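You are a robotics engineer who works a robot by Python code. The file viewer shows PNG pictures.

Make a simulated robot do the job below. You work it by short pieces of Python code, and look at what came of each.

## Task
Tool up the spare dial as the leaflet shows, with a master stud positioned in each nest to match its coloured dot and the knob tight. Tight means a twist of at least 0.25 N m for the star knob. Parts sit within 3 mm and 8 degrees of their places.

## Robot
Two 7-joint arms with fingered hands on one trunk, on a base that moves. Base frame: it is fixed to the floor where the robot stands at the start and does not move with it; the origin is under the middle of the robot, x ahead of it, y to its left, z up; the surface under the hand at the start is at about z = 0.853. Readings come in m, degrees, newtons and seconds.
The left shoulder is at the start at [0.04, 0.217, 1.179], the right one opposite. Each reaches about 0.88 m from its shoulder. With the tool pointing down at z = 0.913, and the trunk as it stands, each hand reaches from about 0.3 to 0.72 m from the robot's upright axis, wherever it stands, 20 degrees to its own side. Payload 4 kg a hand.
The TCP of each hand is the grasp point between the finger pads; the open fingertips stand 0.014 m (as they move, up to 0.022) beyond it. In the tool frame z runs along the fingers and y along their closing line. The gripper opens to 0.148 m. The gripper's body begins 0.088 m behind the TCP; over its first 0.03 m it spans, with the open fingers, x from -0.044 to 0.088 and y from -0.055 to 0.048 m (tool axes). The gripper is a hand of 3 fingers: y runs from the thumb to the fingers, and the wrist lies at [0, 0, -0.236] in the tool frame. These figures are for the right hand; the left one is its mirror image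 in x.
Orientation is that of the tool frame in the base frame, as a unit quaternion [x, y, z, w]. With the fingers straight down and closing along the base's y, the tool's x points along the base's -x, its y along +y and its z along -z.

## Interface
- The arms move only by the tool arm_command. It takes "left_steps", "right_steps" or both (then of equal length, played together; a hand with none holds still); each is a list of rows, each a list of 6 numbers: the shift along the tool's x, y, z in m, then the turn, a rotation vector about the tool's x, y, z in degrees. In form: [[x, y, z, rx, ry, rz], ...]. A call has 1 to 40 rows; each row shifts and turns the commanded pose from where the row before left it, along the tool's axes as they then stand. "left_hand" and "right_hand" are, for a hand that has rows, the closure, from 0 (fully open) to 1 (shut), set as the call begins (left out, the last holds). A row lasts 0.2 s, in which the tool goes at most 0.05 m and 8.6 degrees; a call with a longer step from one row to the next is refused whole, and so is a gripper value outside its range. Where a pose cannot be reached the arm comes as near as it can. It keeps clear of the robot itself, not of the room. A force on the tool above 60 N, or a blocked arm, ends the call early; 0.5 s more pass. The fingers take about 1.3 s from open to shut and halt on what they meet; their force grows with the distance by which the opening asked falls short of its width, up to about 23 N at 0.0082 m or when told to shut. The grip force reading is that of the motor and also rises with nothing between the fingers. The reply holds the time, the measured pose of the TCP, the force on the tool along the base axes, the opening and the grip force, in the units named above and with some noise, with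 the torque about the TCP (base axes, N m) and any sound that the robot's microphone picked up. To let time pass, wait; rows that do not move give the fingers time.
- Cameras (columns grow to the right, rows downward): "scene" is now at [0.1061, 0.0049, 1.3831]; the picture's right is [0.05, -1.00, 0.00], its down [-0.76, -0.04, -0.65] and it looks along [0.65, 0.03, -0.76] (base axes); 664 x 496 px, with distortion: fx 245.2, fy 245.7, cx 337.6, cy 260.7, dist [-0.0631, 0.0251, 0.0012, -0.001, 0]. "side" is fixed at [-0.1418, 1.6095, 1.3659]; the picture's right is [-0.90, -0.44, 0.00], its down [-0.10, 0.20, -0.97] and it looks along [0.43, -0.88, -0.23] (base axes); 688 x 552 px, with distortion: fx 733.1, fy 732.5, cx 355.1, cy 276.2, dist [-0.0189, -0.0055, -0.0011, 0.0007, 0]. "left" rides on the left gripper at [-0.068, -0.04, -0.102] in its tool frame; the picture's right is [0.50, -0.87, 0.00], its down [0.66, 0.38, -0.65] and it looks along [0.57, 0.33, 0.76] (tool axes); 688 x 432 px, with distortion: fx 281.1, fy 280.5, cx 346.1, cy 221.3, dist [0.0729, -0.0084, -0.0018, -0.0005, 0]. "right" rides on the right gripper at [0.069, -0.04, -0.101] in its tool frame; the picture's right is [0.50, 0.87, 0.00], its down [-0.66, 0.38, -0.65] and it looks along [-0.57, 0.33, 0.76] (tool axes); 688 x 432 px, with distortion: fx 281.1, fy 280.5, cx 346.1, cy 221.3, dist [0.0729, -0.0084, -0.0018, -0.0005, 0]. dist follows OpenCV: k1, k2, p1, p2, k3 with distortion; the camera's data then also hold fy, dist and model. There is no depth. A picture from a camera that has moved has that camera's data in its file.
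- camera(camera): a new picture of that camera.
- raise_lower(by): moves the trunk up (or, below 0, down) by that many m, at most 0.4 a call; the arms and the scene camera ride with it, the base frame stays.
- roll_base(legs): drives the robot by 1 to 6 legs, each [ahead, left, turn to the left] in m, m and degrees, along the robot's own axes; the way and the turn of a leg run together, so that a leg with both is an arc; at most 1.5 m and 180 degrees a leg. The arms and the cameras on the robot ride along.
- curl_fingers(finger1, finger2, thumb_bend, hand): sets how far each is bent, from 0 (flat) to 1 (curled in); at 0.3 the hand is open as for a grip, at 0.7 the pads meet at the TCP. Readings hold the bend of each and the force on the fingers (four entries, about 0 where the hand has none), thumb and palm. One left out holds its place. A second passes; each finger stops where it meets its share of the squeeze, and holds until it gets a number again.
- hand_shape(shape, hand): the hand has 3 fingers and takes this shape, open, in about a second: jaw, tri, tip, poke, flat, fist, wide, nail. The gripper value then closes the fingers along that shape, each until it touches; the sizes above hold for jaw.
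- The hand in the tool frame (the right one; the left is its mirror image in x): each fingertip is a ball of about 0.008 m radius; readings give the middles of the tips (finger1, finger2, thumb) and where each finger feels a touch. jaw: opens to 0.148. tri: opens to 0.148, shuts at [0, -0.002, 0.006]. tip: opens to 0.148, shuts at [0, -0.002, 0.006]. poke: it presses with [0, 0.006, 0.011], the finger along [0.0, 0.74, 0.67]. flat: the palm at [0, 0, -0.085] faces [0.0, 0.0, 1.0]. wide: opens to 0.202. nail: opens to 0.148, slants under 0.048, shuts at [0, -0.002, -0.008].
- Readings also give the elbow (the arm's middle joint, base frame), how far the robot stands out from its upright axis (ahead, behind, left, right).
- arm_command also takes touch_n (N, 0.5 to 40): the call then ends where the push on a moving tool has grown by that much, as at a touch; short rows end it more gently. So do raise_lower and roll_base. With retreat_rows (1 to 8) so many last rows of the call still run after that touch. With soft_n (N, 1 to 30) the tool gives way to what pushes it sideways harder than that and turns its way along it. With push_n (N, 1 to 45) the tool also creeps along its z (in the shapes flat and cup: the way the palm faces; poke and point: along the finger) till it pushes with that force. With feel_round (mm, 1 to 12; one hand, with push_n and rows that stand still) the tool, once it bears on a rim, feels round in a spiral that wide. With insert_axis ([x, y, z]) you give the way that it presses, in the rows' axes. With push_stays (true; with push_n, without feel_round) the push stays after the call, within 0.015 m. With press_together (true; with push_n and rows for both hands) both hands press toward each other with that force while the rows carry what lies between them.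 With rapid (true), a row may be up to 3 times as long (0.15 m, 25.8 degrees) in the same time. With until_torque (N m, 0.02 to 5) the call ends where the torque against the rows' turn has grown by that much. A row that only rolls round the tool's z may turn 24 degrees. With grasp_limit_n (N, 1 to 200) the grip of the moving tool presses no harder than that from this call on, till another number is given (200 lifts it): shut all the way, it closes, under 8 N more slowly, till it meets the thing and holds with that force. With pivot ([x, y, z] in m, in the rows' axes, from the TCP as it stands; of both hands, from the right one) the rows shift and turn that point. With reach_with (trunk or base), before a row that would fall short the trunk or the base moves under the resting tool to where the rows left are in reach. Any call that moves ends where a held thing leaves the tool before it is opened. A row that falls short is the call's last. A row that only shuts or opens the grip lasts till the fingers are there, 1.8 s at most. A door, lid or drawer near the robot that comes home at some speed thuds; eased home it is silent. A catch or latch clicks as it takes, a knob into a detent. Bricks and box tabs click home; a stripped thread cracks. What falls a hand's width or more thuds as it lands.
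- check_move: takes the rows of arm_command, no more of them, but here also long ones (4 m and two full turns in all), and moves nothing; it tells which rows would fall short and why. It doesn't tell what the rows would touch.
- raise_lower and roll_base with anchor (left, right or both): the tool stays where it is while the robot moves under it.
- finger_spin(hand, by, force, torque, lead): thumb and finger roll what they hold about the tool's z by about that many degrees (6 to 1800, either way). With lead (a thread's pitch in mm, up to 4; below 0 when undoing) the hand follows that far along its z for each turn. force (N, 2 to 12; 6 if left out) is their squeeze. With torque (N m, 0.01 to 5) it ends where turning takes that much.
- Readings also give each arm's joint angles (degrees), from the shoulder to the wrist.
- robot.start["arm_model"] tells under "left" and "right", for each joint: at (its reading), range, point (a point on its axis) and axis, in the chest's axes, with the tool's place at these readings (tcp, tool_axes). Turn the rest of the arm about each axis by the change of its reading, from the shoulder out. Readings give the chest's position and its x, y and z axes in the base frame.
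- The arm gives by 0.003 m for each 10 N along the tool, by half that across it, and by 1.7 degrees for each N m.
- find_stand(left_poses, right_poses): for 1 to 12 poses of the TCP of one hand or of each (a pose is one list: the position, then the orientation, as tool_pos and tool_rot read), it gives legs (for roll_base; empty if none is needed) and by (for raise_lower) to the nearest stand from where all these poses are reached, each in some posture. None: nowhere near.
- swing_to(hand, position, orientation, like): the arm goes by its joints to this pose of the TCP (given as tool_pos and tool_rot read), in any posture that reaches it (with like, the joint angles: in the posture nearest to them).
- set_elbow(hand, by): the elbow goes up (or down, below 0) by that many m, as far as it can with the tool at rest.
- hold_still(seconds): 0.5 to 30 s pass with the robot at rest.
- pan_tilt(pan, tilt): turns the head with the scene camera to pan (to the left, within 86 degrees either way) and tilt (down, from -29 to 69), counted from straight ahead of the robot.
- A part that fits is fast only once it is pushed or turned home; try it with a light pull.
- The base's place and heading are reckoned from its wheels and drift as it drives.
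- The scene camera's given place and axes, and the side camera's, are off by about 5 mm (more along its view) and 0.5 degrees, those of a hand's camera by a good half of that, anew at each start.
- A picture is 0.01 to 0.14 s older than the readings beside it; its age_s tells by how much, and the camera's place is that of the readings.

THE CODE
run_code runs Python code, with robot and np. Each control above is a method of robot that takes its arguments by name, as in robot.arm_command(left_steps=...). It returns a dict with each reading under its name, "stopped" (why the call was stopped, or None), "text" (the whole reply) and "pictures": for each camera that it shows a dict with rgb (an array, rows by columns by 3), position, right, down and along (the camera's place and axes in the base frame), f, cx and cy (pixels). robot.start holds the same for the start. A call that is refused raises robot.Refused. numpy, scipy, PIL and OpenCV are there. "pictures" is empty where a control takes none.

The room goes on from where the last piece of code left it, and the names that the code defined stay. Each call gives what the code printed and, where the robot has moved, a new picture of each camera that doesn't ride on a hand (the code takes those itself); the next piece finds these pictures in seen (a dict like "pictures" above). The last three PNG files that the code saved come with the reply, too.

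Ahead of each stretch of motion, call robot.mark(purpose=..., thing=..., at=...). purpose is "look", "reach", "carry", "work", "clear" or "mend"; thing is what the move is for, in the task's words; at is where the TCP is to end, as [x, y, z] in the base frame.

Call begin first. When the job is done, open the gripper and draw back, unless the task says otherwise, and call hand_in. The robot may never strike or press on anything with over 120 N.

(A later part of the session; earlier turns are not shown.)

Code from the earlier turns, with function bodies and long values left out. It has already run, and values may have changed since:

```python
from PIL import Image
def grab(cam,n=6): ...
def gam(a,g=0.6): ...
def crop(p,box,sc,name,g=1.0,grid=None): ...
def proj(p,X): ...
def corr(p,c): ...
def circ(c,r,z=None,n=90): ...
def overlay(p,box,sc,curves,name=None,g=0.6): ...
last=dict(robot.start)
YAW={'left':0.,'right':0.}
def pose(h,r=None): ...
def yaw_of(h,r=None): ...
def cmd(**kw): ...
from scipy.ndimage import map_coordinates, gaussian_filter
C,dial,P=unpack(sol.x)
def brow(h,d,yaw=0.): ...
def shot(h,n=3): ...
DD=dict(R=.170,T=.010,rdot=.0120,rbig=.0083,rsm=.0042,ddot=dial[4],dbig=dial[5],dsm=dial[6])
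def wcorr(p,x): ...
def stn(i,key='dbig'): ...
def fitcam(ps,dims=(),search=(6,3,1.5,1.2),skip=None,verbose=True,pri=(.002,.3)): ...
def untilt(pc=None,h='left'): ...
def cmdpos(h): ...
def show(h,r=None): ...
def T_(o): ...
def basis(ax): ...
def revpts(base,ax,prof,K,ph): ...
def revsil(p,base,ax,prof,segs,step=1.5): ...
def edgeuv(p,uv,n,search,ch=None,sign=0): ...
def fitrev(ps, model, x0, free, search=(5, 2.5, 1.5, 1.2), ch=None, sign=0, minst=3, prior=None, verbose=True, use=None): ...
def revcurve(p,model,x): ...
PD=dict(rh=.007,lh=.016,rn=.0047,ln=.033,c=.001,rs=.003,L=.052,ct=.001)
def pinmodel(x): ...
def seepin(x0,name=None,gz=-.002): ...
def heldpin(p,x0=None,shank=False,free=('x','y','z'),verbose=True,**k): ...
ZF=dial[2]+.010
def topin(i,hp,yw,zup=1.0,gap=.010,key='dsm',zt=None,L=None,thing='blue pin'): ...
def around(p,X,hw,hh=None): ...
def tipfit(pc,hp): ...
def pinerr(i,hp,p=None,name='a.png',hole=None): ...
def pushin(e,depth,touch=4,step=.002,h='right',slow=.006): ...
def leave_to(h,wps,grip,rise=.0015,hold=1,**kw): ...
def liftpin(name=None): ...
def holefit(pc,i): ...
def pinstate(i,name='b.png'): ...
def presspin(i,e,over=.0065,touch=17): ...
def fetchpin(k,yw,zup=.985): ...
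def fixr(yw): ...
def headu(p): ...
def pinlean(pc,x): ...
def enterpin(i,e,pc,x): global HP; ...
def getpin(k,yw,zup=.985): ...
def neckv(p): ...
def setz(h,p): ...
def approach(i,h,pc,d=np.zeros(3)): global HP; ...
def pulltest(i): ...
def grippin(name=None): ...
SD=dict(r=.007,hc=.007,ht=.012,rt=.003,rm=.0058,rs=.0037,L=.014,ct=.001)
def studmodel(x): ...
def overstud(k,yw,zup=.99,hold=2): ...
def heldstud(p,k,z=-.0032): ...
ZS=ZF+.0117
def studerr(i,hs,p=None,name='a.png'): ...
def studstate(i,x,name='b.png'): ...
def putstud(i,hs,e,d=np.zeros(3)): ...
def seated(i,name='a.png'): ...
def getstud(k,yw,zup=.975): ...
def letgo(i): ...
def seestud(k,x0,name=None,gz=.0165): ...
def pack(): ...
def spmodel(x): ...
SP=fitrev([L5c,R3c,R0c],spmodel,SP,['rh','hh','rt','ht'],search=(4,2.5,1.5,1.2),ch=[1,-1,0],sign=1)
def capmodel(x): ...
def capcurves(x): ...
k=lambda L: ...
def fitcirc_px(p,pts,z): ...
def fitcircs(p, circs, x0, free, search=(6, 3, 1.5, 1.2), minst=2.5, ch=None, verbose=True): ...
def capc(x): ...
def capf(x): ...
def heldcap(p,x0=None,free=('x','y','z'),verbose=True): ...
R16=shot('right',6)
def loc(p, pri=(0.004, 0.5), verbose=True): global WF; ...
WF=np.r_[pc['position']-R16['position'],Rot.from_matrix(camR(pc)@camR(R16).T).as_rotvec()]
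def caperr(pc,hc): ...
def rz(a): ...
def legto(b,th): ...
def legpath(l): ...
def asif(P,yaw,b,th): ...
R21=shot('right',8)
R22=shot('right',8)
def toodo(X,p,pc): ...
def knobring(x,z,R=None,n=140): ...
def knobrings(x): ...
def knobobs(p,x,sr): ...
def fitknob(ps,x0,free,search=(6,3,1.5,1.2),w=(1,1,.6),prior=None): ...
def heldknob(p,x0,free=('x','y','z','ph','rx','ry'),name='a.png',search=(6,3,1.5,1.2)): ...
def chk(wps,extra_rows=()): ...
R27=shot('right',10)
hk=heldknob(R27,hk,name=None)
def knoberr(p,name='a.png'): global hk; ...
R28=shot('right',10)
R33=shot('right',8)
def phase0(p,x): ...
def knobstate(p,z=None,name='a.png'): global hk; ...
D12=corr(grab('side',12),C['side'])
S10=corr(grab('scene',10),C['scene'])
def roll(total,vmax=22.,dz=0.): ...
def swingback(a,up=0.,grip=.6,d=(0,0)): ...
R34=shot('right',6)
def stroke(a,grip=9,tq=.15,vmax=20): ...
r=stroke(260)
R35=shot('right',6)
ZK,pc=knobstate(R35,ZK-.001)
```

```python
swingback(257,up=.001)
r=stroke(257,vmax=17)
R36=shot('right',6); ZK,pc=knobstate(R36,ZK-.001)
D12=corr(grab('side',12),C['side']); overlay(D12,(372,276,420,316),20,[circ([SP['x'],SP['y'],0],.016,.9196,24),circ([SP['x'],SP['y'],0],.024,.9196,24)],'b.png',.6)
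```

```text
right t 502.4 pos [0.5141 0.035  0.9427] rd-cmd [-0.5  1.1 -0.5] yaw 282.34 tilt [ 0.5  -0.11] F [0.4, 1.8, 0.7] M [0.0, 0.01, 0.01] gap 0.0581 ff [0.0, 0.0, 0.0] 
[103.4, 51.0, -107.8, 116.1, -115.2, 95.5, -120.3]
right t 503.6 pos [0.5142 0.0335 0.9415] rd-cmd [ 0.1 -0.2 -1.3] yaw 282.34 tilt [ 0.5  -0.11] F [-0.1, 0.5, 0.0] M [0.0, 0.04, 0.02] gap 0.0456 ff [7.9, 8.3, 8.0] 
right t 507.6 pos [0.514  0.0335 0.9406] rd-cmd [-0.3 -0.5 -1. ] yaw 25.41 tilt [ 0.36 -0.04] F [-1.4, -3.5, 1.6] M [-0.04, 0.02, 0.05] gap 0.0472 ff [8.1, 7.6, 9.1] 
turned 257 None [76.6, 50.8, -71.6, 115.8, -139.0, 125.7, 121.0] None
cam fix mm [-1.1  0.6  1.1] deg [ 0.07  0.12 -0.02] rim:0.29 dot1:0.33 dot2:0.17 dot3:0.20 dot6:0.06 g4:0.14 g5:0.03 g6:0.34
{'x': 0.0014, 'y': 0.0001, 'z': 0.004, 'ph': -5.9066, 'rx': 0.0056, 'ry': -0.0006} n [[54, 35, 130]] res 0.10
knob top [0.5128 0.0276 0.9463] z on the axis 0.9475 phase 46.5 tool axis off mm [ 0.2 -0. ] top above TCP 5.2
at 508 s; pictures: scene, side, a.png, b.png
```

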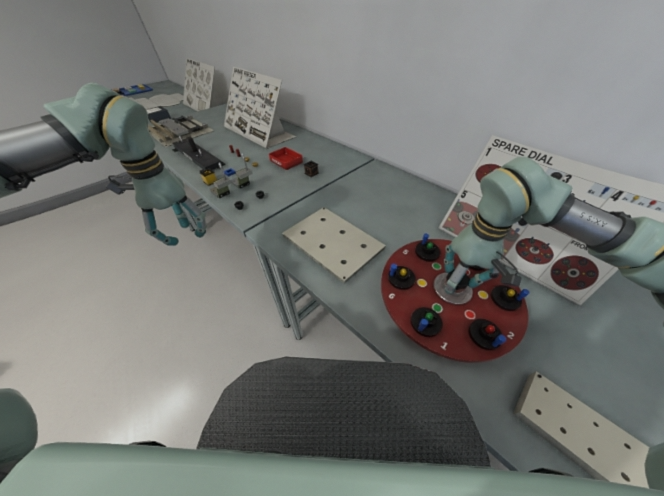

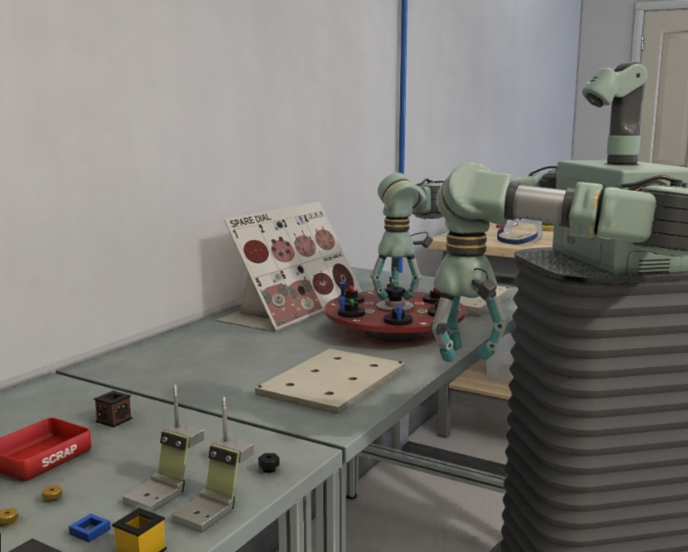

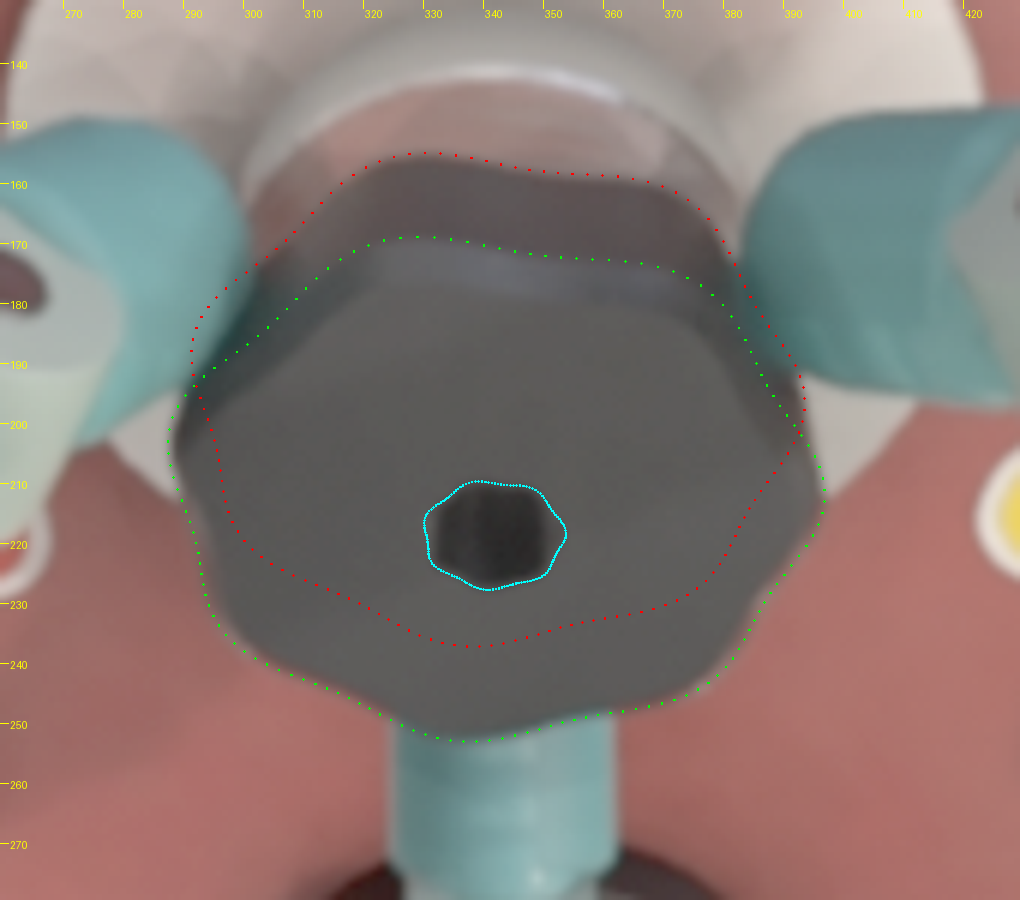

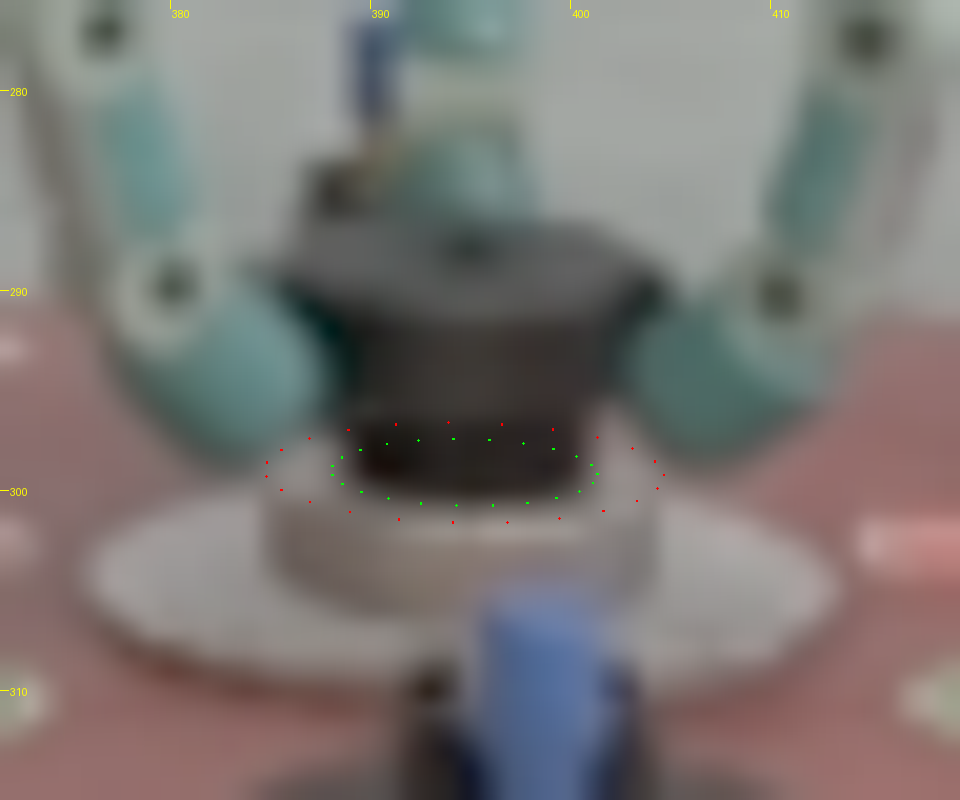

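```python
swingback(257,up=.0005)
r=stroke(257,vmax=13)
R37=shot('right',6); ZK,pc=knobstate(R37,ZK-.001)
D12=corr(grab('side',12),C['side']); overlay(D12,(372,276,420,316),20,[circ([SP['x'],SP['y'],0],.016,.9196,24),circ([SP['x'],SP['y'],0],.024,.9196,24)],'b.png',.6)
```

```text
right t 512.2 pos [0.5138 0.0346 0.9413] rd-cmd [-0.4  0.1 -1. ] yaw 282.50 tilt [ 0.09 -0.07] F [0.7, -0.2, -0.9] M [0.0, 0.01, 0.01] gap 0.0601 ff [0.1, 0.0, 0.0] 
[103.6, 50.9, -108.3, 115.5, -114.5, 95.2, -120.8]
right t 513.4 pos [0.5137 0.0342 0.9409] rd-cmd [-0.2  0.2 -1.1] yaw 282.18 tilt [-0.05 -0.25] F [-0.7, -0.4, 1.1] M [0.05, 0.03, 0.01] gap 0.0478 ff [6.5, 6.3, 7.8] 
right t 514.9 pos [0.5144 0.037  0.9416] rd-cmd [0.5 3.3 0.3] yaw 243.50 tilt [ 0.06 -0.1 ] F [2.1, 2.2, 0.8] M [-0.06, 0.02, -0.02] gap 0.0459 ff [5.4, 10.0, 8.3] stop: stopped in row 5 (right hand): the torque grew by the amount asked; the commanded pose is 
turned 39 None [100.1, 51.4, -103.5, 115.4, -117.4, 98.9, -83.3] stopped in row 5 (right hand): the torque grew by the amount asked; the commanded pose is now the measured one
cam fix mm [ 2.2  0.9 -0.8] deg [ 0.15 -0.01  0.02] rim:0.28 dot1:0.31 dot2:0.07 dot3:0.07 dot5:0.26 dot6:0.22 g2:0.07
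{'x': 0.0033, 'y': 0.001, 'z': 0.0034, 'ph': -5.837, 'rx': -0.0007, 'ry': -0.0104} n [[50, 31, 139]] res 0.12
knob top [0.5122 0.0258 0.9463] z on the axis 0.9473 phase 11.6 tool axis off mm [-0.4 -2.3] top above TCP 4.5
at 515 s; pictures: scene, side, a.png, b.png
```

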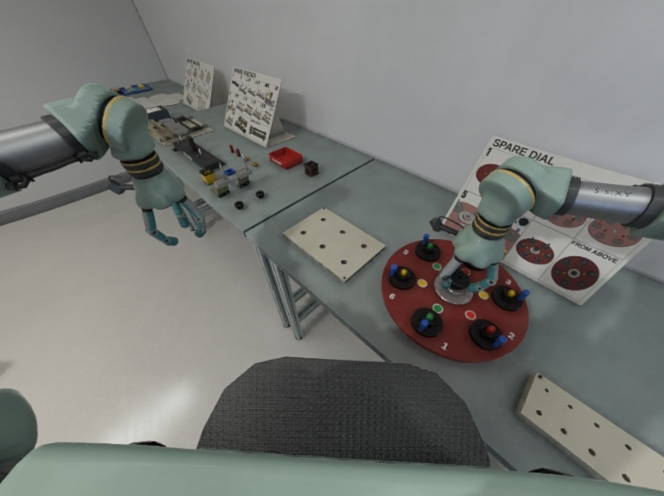

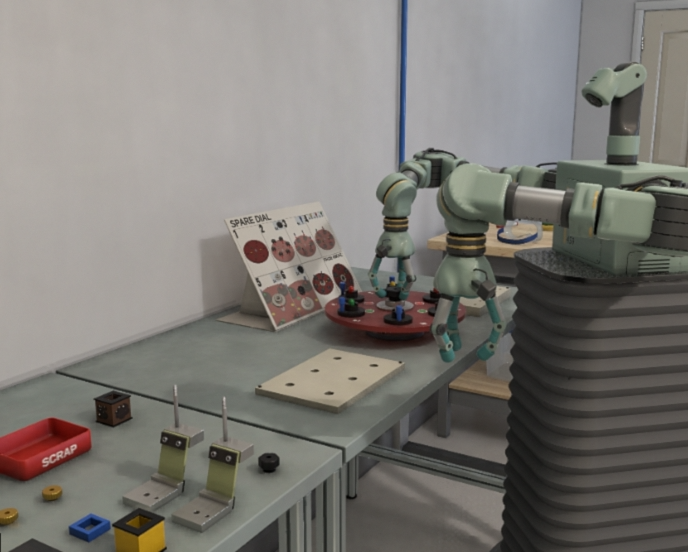

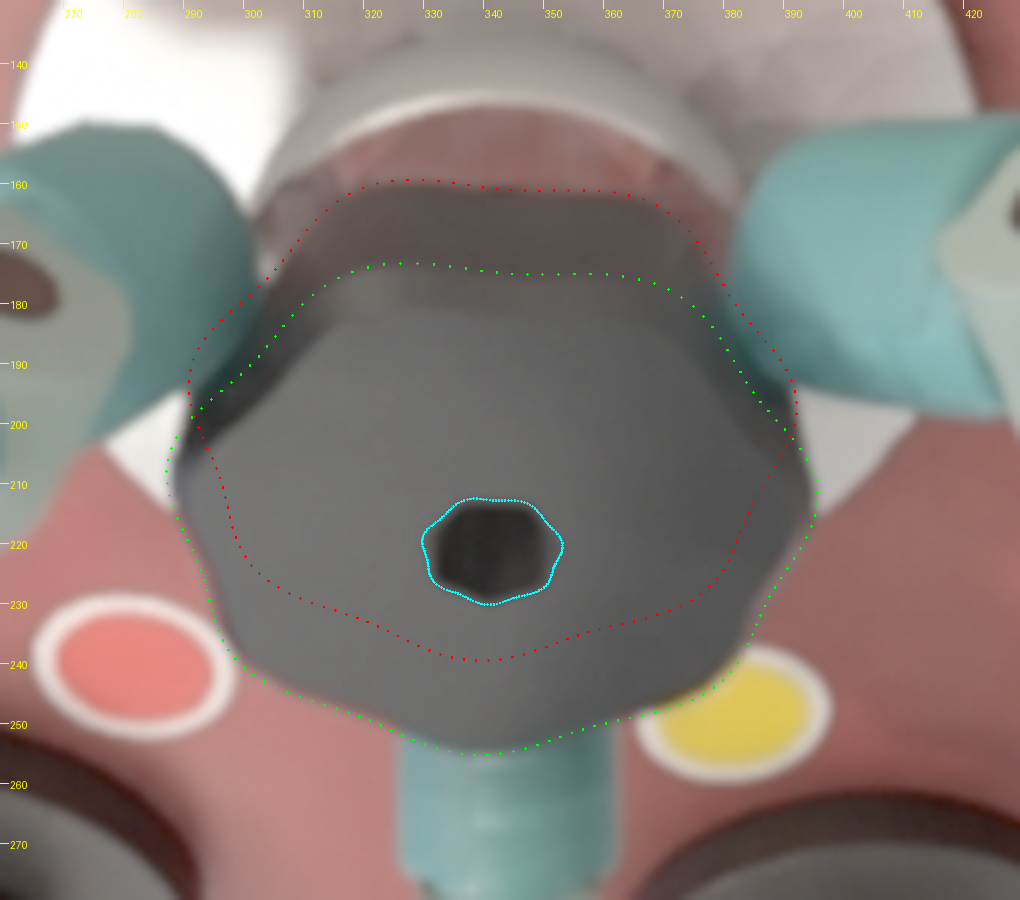

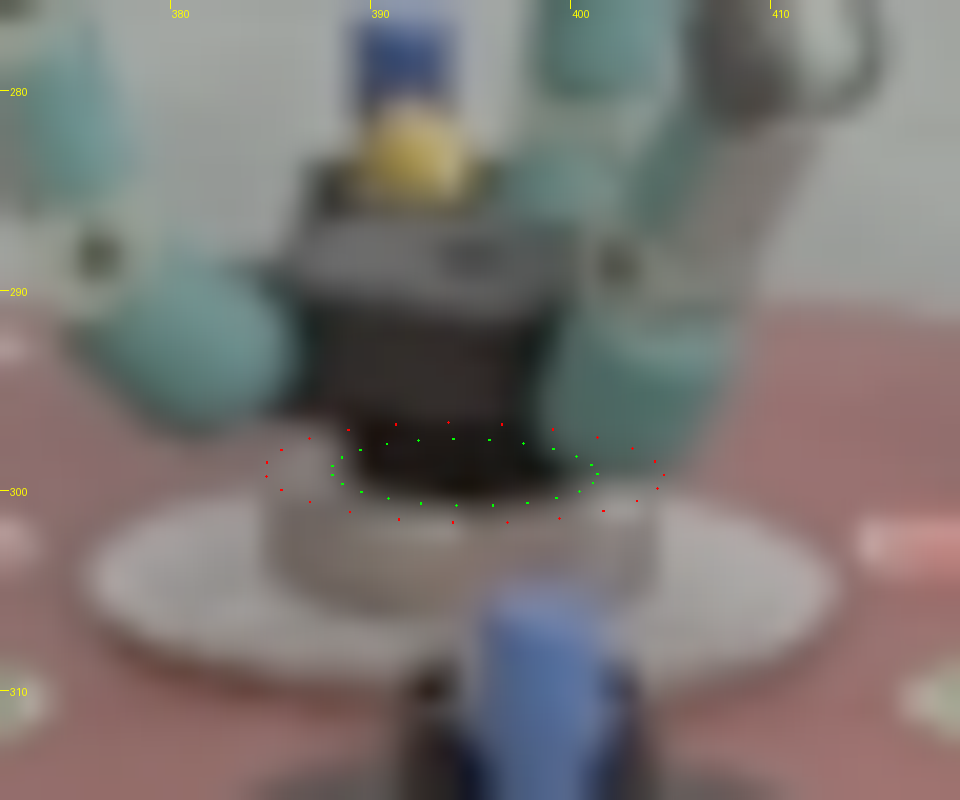

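```python
r=cmd(right_steps=[brow('right',[0,-.0005,0])],right_hand=1.0,grasp_limit_n=20); show('right')
y0=yaw_of('right')
r=cmd(right_steps=[[0,0,0,0,0,2.0]]*35,until_torque=.42); show('right'); print('turned %.1f'%(y0-yaw_of('right')),r.get('heard'),r['stopped'])
print('\n'.join(l for l in r['text'].split('\n') if not l.startswith('left')))
R38=shot('right',8); ZK,pc=knobstate(R38,ZK)
```

```text
right t 515.4 pos [0.5144 0.0369 0.9413] rd-cmd [-0.   3.1  0.1] yaw 243.50 tilt [ 0.06 -0.1 ] F [2.1, 3.0, -0.5] M [-0.05, -0.01, -0.05] gap 0.0464 ff [13.8, 18.7, 17.8] 
right t 518.3 pos [0.5151 0.0337 0.941 ] rd-cmd [ 0.5 -1.3 -0.4] yaw 232.36 tilt [ 0.41 -0.05] F [2.7, 1.4, -0.4] M [0.0, 0.03, 0.37] gap 0.0464 ff [14.2, 21.8, 18.6] stop: stopped in row 7 (right hand): the torque grew by the amount asked; the commanded pose is 
turned 11.1 None stopped in row 7 (right hand): the torque grew by the amount asked; the commanded pose is now the measured one
t: 518.3
right_tool_pos: [0.5151, 0.0337, 0.941]
right_tool_rot: [0.897, 0.441, 0.003, 0.002]
right_force: [2.7, 1.4, -0.4]
right_moment: [0.0, 0.03, 0.37]
right_finger_gap: 0.0464
right_gripper_force: 20.0
right_shape: tip
right_bend: [0.59, 0.58, 0.58]
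right_finger forces: [14.2, 21.8, 0.0, 0.0, 18.6, 0.0]
right_fingertips: [[0.025, 0.0149, 0.0051], [-0.0267, 0.0159, 0.0048], [0.0001, -0.0291, 0.0044]]
right_touch: [[0.0205, 0.0108, 0.0051], [-0.0231, 0.0134, 0.005], [-0.0005, -0.0241, 0.0051]]
right_joint angles: [99.0, 51.7, -102.1, 115.8, -118.6, 99.9, -72.2]
right_elbow: [0.5304, -0.2445, 1.2122]
right joints allow a turn about the tool's z of: [280.0, -100.0]
trunk travel left (down, up): [-0.349, 0.156]
robot x, y, heading: [0.0058, -0.0349, 37.4]
stands out: [0.564, 0.276, 0.584, 0.554]
chest position: [0.0126, -0.0323, 1.1764]
chest axes: [[0.7937, 0.6083, -0.0047], [-0.6083, 0.7937, -0.0003], [0.0035, 0.0031, 1.0]]
head pan, tilt: [2.8, 49.4]
stopped in row 7 (right hand): the torque grew by the amount asked; the commanded pose is now the measured one
cam fix mm [1.4 0.9 1. ] deg [ 0.06  0.13 -0.14] rim:0.14 dot1:0.20 dot2:0.15 dot3:0.07 dot4:0.07 dot5:0.33 dot6:0.31
{'x': 0.0025, 'y': 0.0009, 'z': 0.004, 'ph': -5.7719, 'rx': -0.0055, 'ry': -0.0118} n [[54, 30, 115]] res 0.11
knob top [0.5121 0.026  0.9464] z on the axis 0.9473 phase 4.1 tool axis off mm [-0.6 -1.6] top above TCP 4.8
at 518 s; pictures: scene, side, a.png
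```

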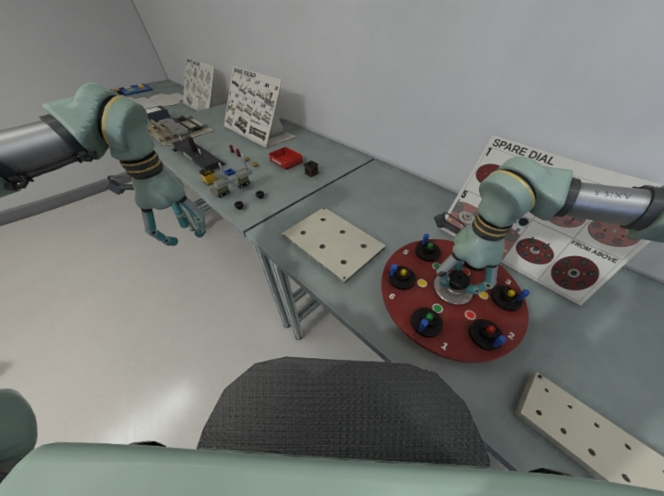

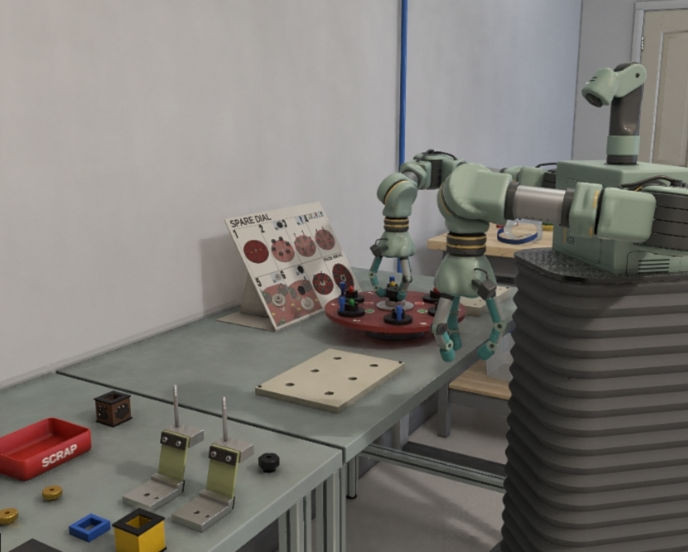

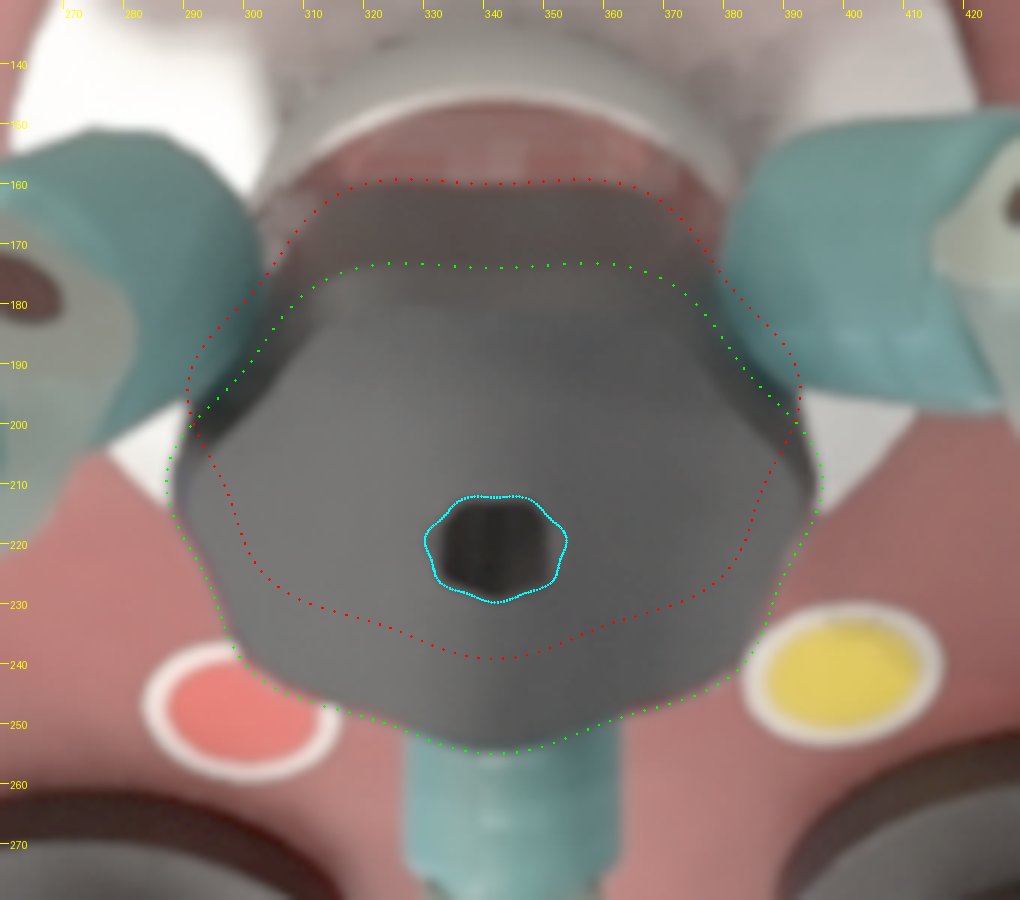

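```python
robot.mark(purpose='clear',thing='star knob',at=[.51,.03,1.04])
p0=cmdpos('right'); y=yaw_of('right')
leave_to('right',[[p0[0],p0[1],1.0,y],[p0[0]-.004,p0[1],1.04,y]],.45,rise=.001,hold=2)
R39=shot('right',12); pc=loc(R39); crop(R39,(0,0,688,432),2,'a.png',g=.7)
hk2=hk; ZK2,_=knobstate(R39,ZK,name=None)
D13=corr(grab('side',14),C['side']); crop(D13,(320,272,470,340),9,'b.png',g=.65)
```

```text
8 every row is in reach
right t 520.3 pos [0.5116 0.0337 1.0389] rd-cmd [ 1.  -0.9 -1.3] yaw 231.80 tilt [-0.2   0.16] F [-0.1, -0.6, -0.1] M [-0.01, 0.01, 0.05] gap 0.0801 ff [0.0, 0.0, 0.1] 
cam fix mm [ 0.1 -1.4 -0.4] deg [-0.1  -0.04  0.1 ] rim:0.20 dot1:0.17 dot2:0.16 dot3:0.06 dot4:0.08 dot5:0.09 dot6:0.08 g2:0.07
cam fix mm [-0. -0.  0.] deg [ 0. -0. -0.] rim:0.21 dot1:0.18 dot2:0.16 dot3:0.07 dot4:0.09 dot5:0.09 dot6:0.08 g2:0.08
{'x': -0.0011, 'y': 0.0034, 'z': -0.0945, 'ph': -5.7586, 'rx': 0.005, 'ry': 0.0024} n [[77, 28, 96]] res 0.13
knob top [0.5122 0.0258 0.9454] z on the axis 0.9476 phase 4.3 tool axis off mm [ 3.  -0.1] top above TCP -92.4
at 520 s; pictures: scene, side, a.png, b.png
```

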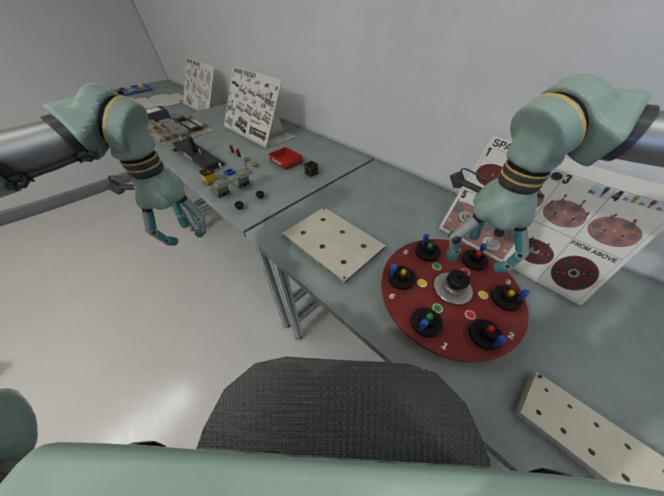

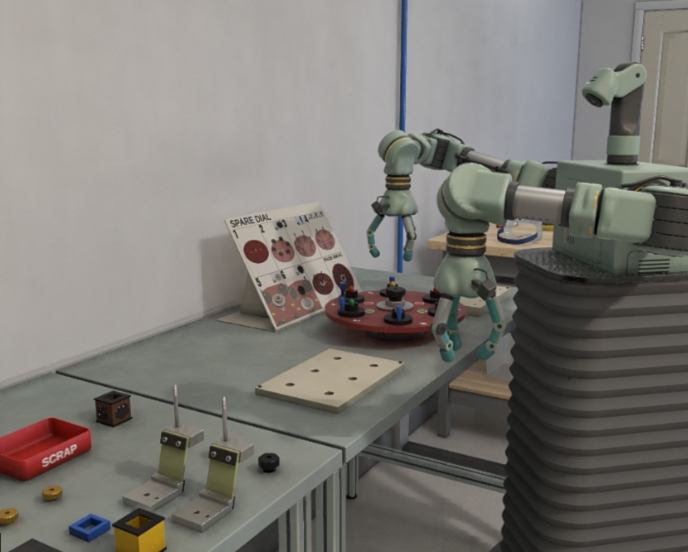

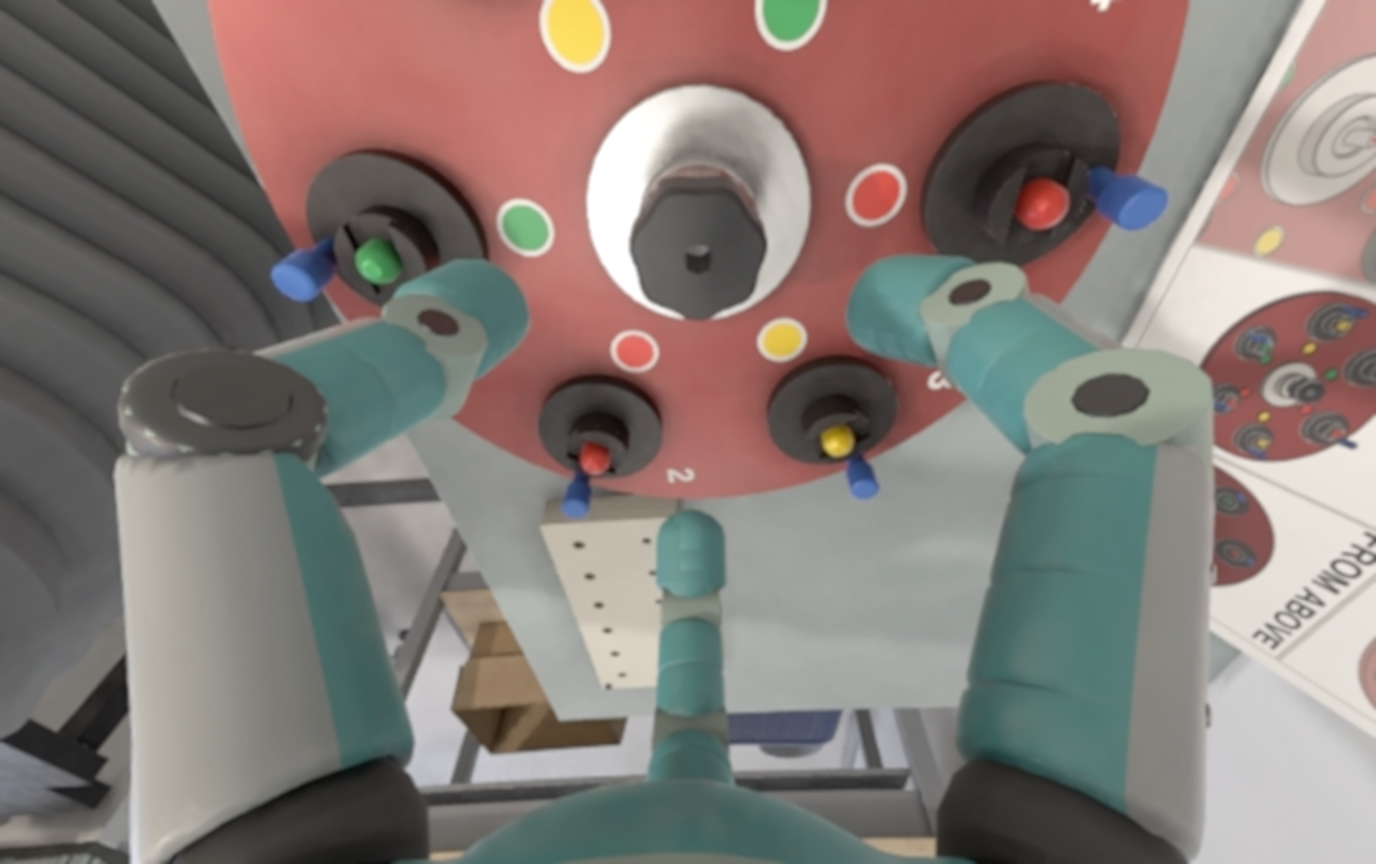

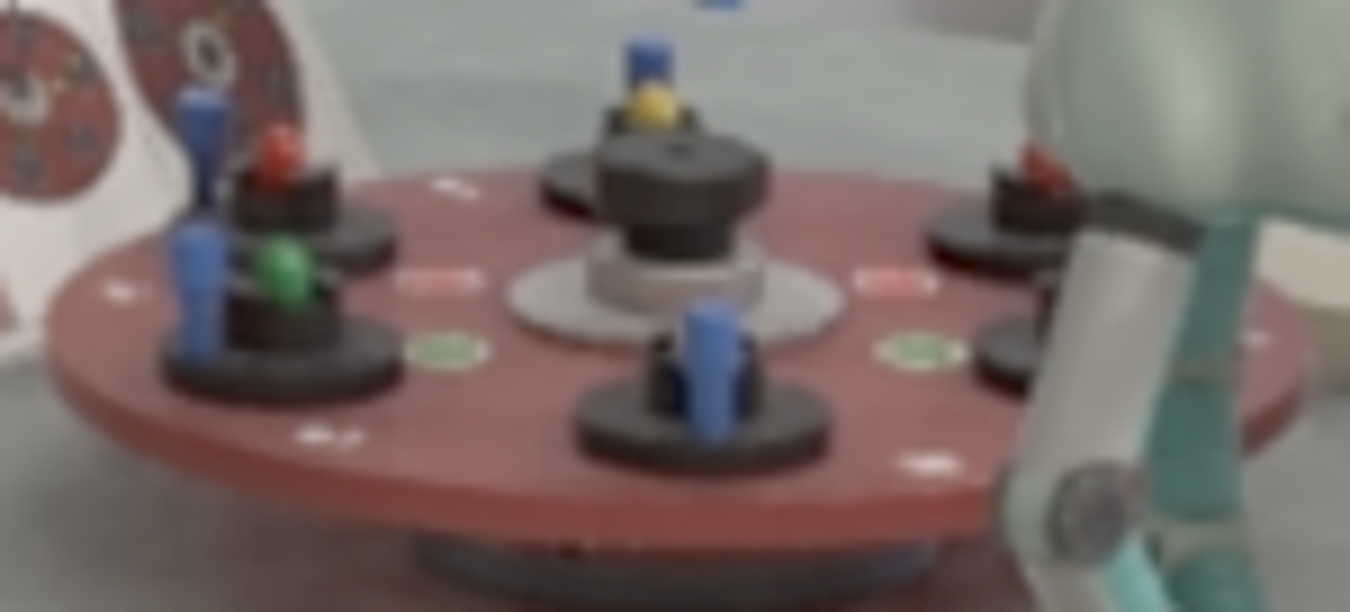

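```python
print(SD,PD,ZS,ZF)
views=[]
for p in (R39,R27,R22,R21,R28,R16,R33):
    views.append(fitcam([wcorr(p,WF)],pri=(.005,.5),verbose=False)[0][0])
def blob(p,X,col,rad=.011):
    u=proj(p,X)[0]; dist=np.linalg.norm(X-p['position']); dep=(X-p['position'])@p['along']; hw=int(p['f']*rad/dep*1.9)+2
    x0,y0=int(u[0])-hw,int(u[1])-hw
    if x0<0 or y0<0 or x0+2*hw>687 or y0+2*hw>431: return None
    return Image.fromarray(gam(p['rgb'],.7)).crop((x0,y0,x0+2*hw,y0+2*hw)).resize((200,200),Image.BICUBIC),(x0,y0,200/(2*hw))
from PIL import ImageDraw
W_=Image.new('RGB',(200*7,200*6))
for i in range(1,7):
    for j,p in enumerate(views):
        c=stn(i).copy(); c[2]=.928; b=blob(p,c,None)
        if b is None: continue
        im,(x0,y0,sc)=b; dr=ImageDraw.Draw(im)
        try: P=revcurve(p,studmodel,dict(SD,x=c[0],y=c[1],z=ZS))
        except Exception as ex: print(ex); break
        for u in proj(p,P): 
            v=(u+.5-[x0,y0])*sc; dr.point([tuple(v)],fill=(0,255,255))
        W_.paste(im,(200*j,200*(i-1)))
W_.save('a.png')
```

```text
{'r': 0.0066, 'hc': 0.0098, 'ht': 0.013, 'rt': 0.003, 'rm': 0.005, 'rs': 0.004, 'L': 0.021, 'ct': 0.001} {'rh': 0.007, 'lh': 0.0146, 'rn': 0.0048, 'ln': 0.032, 'c': 0.001, 'rs': 0.0031, 'L': 0.053, 'ct': 0.001} 0.922745878633011 0.911045878633011
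at 520 s; pictures: a.png
```

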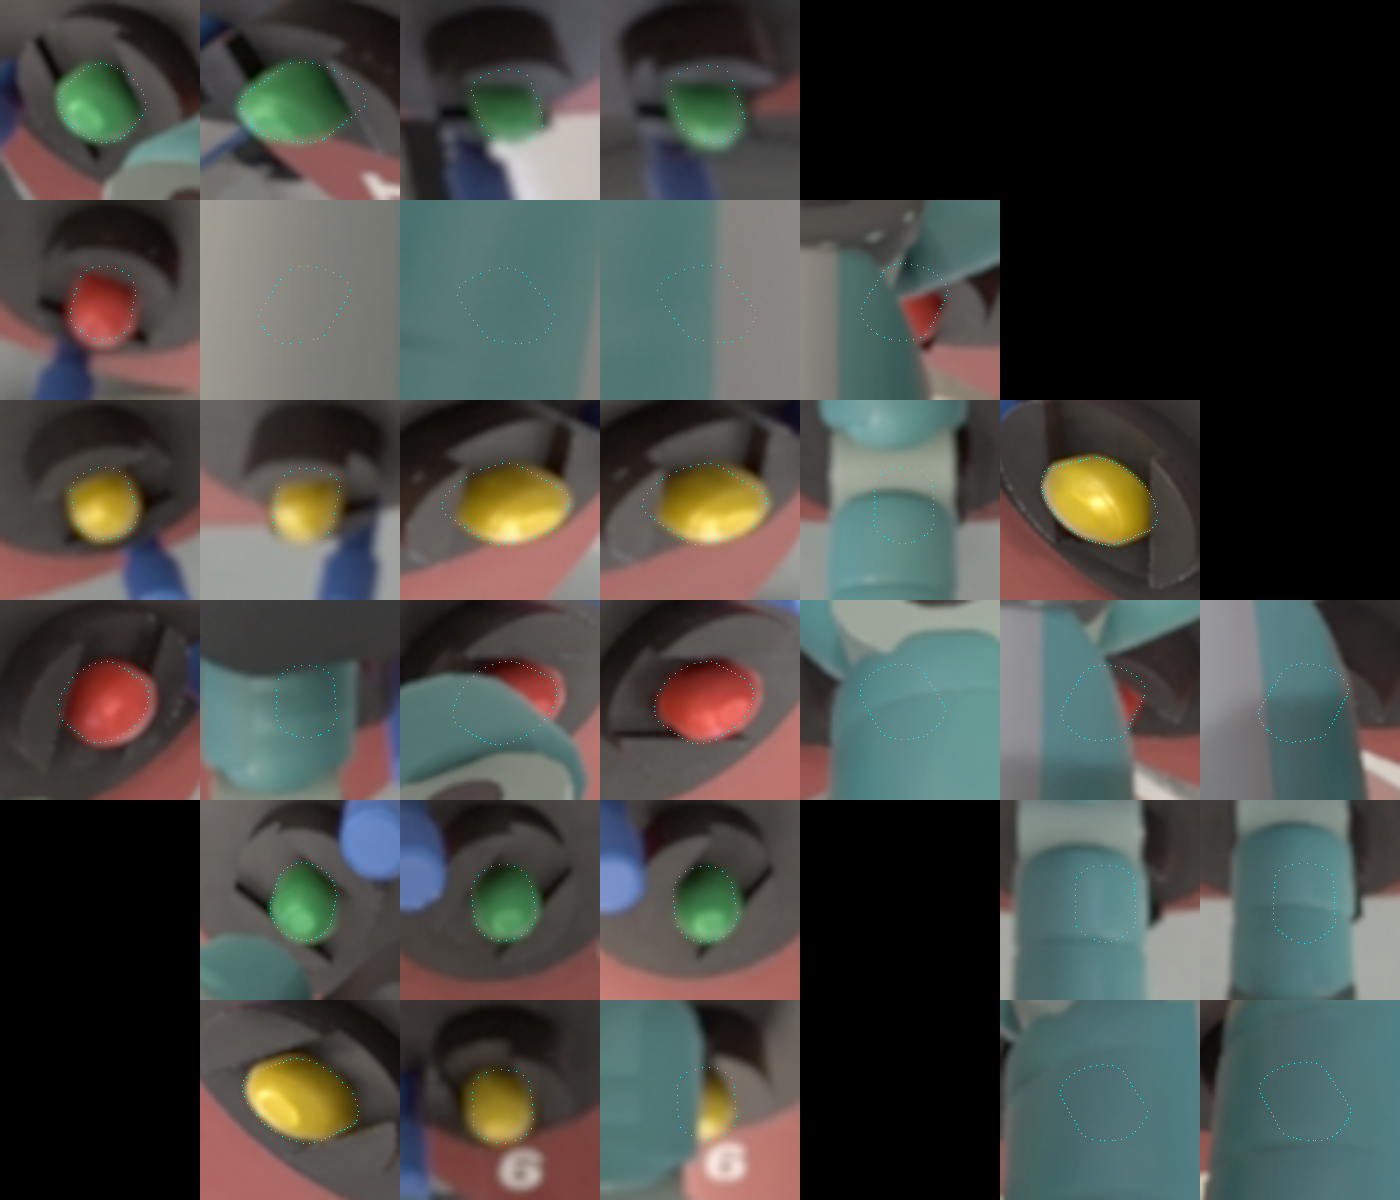

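```python
print(DD)
key=[k for k,v in DD.items() if abs(v-.147)<.001][0]
W_=Image.new('RGB',(200*4,200*6))
for i in range(1,7):
    for j,p in enumerate(views[:4]):
        c=stn(i,key).copy(); c[2]=.929; b=blob(p,c,None,.012)
        if b is None: continue
        im,(x0,y0,sc)=b; dr=ImageDraw.Draw(im)
        for u in proj(p,revcurve(p,pinmodel,dict(PD,x=c[0],y=c[1],z=ZF+.032))): dr.point([tuple((u+.5-[x0,y0])*sc)],fill=(255,255,0))
        W_.paste(im,(200*j,200*(i-1)))
W_.save('a.png')
robot.mark(purpose='clear',thing='spare dial',at=[.49,-.25,1.07])
y=yaw_of('right'); leave_to('right',[[.50,-.10,1.07,y-20],[.49,-.25,1.07,y-45]],0.0,rise=.002,hold=1)
S11=corr(grab('scene',12),C['scene']); crop(S11,(370,225,545,370),7,'b.png',g=.65)
D14=corr(grab('side',8),C['side']); S0c=robot.start['pictures']['side']['rgb']
df=np.abs(gaussian_filter(D14['rgb'].astype(float),(1,1,0))-gaussian_filter(S0c.astype(float),(1,1,0))).max(-1)
Image.fromarray(np.concatenate([S0c,np.repeat(np.clip(df*5,0,255).astype(np.uint8)[...,None],3,2)],1)).save('c.png')
```

```text
{'R': np.float64(0.1703717969592755), 'T': np.float64(-0.00169599791951788), 'rdot': 0.0115, 'rbig': np.float64(0.00881903589622517), 'rsm': np.float64(0.003945485380975822), 'ddot': np.float64(0.07191857771637859), 'dbig': np.float64(0.12177370973766487), 'dsm': np.float64(0.1472438122452859), 'gr': np.float64(0.15004516094909515), 'ga': np.float64(0.375617967134238), 'zdot': np.float64(0.0005304847205754532), 'Rn': np.float64(0.16980805194448909)}
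11 every row is in reach
right t 522.9 pos [ 0.4894 -0.251   1.0697] rd-cmd [-0.3 -1.3 -0.6] yaw 186.88 tilt [ 0.13 -0.22] F [0.2, -1.0, -0.2] M [-0.03, -0.01, -0.01] gap 0.1477 ff [0.0, 0.0, 0.0]
at 523 s; pictures: scene, side, a.png, b.png, c.png
```

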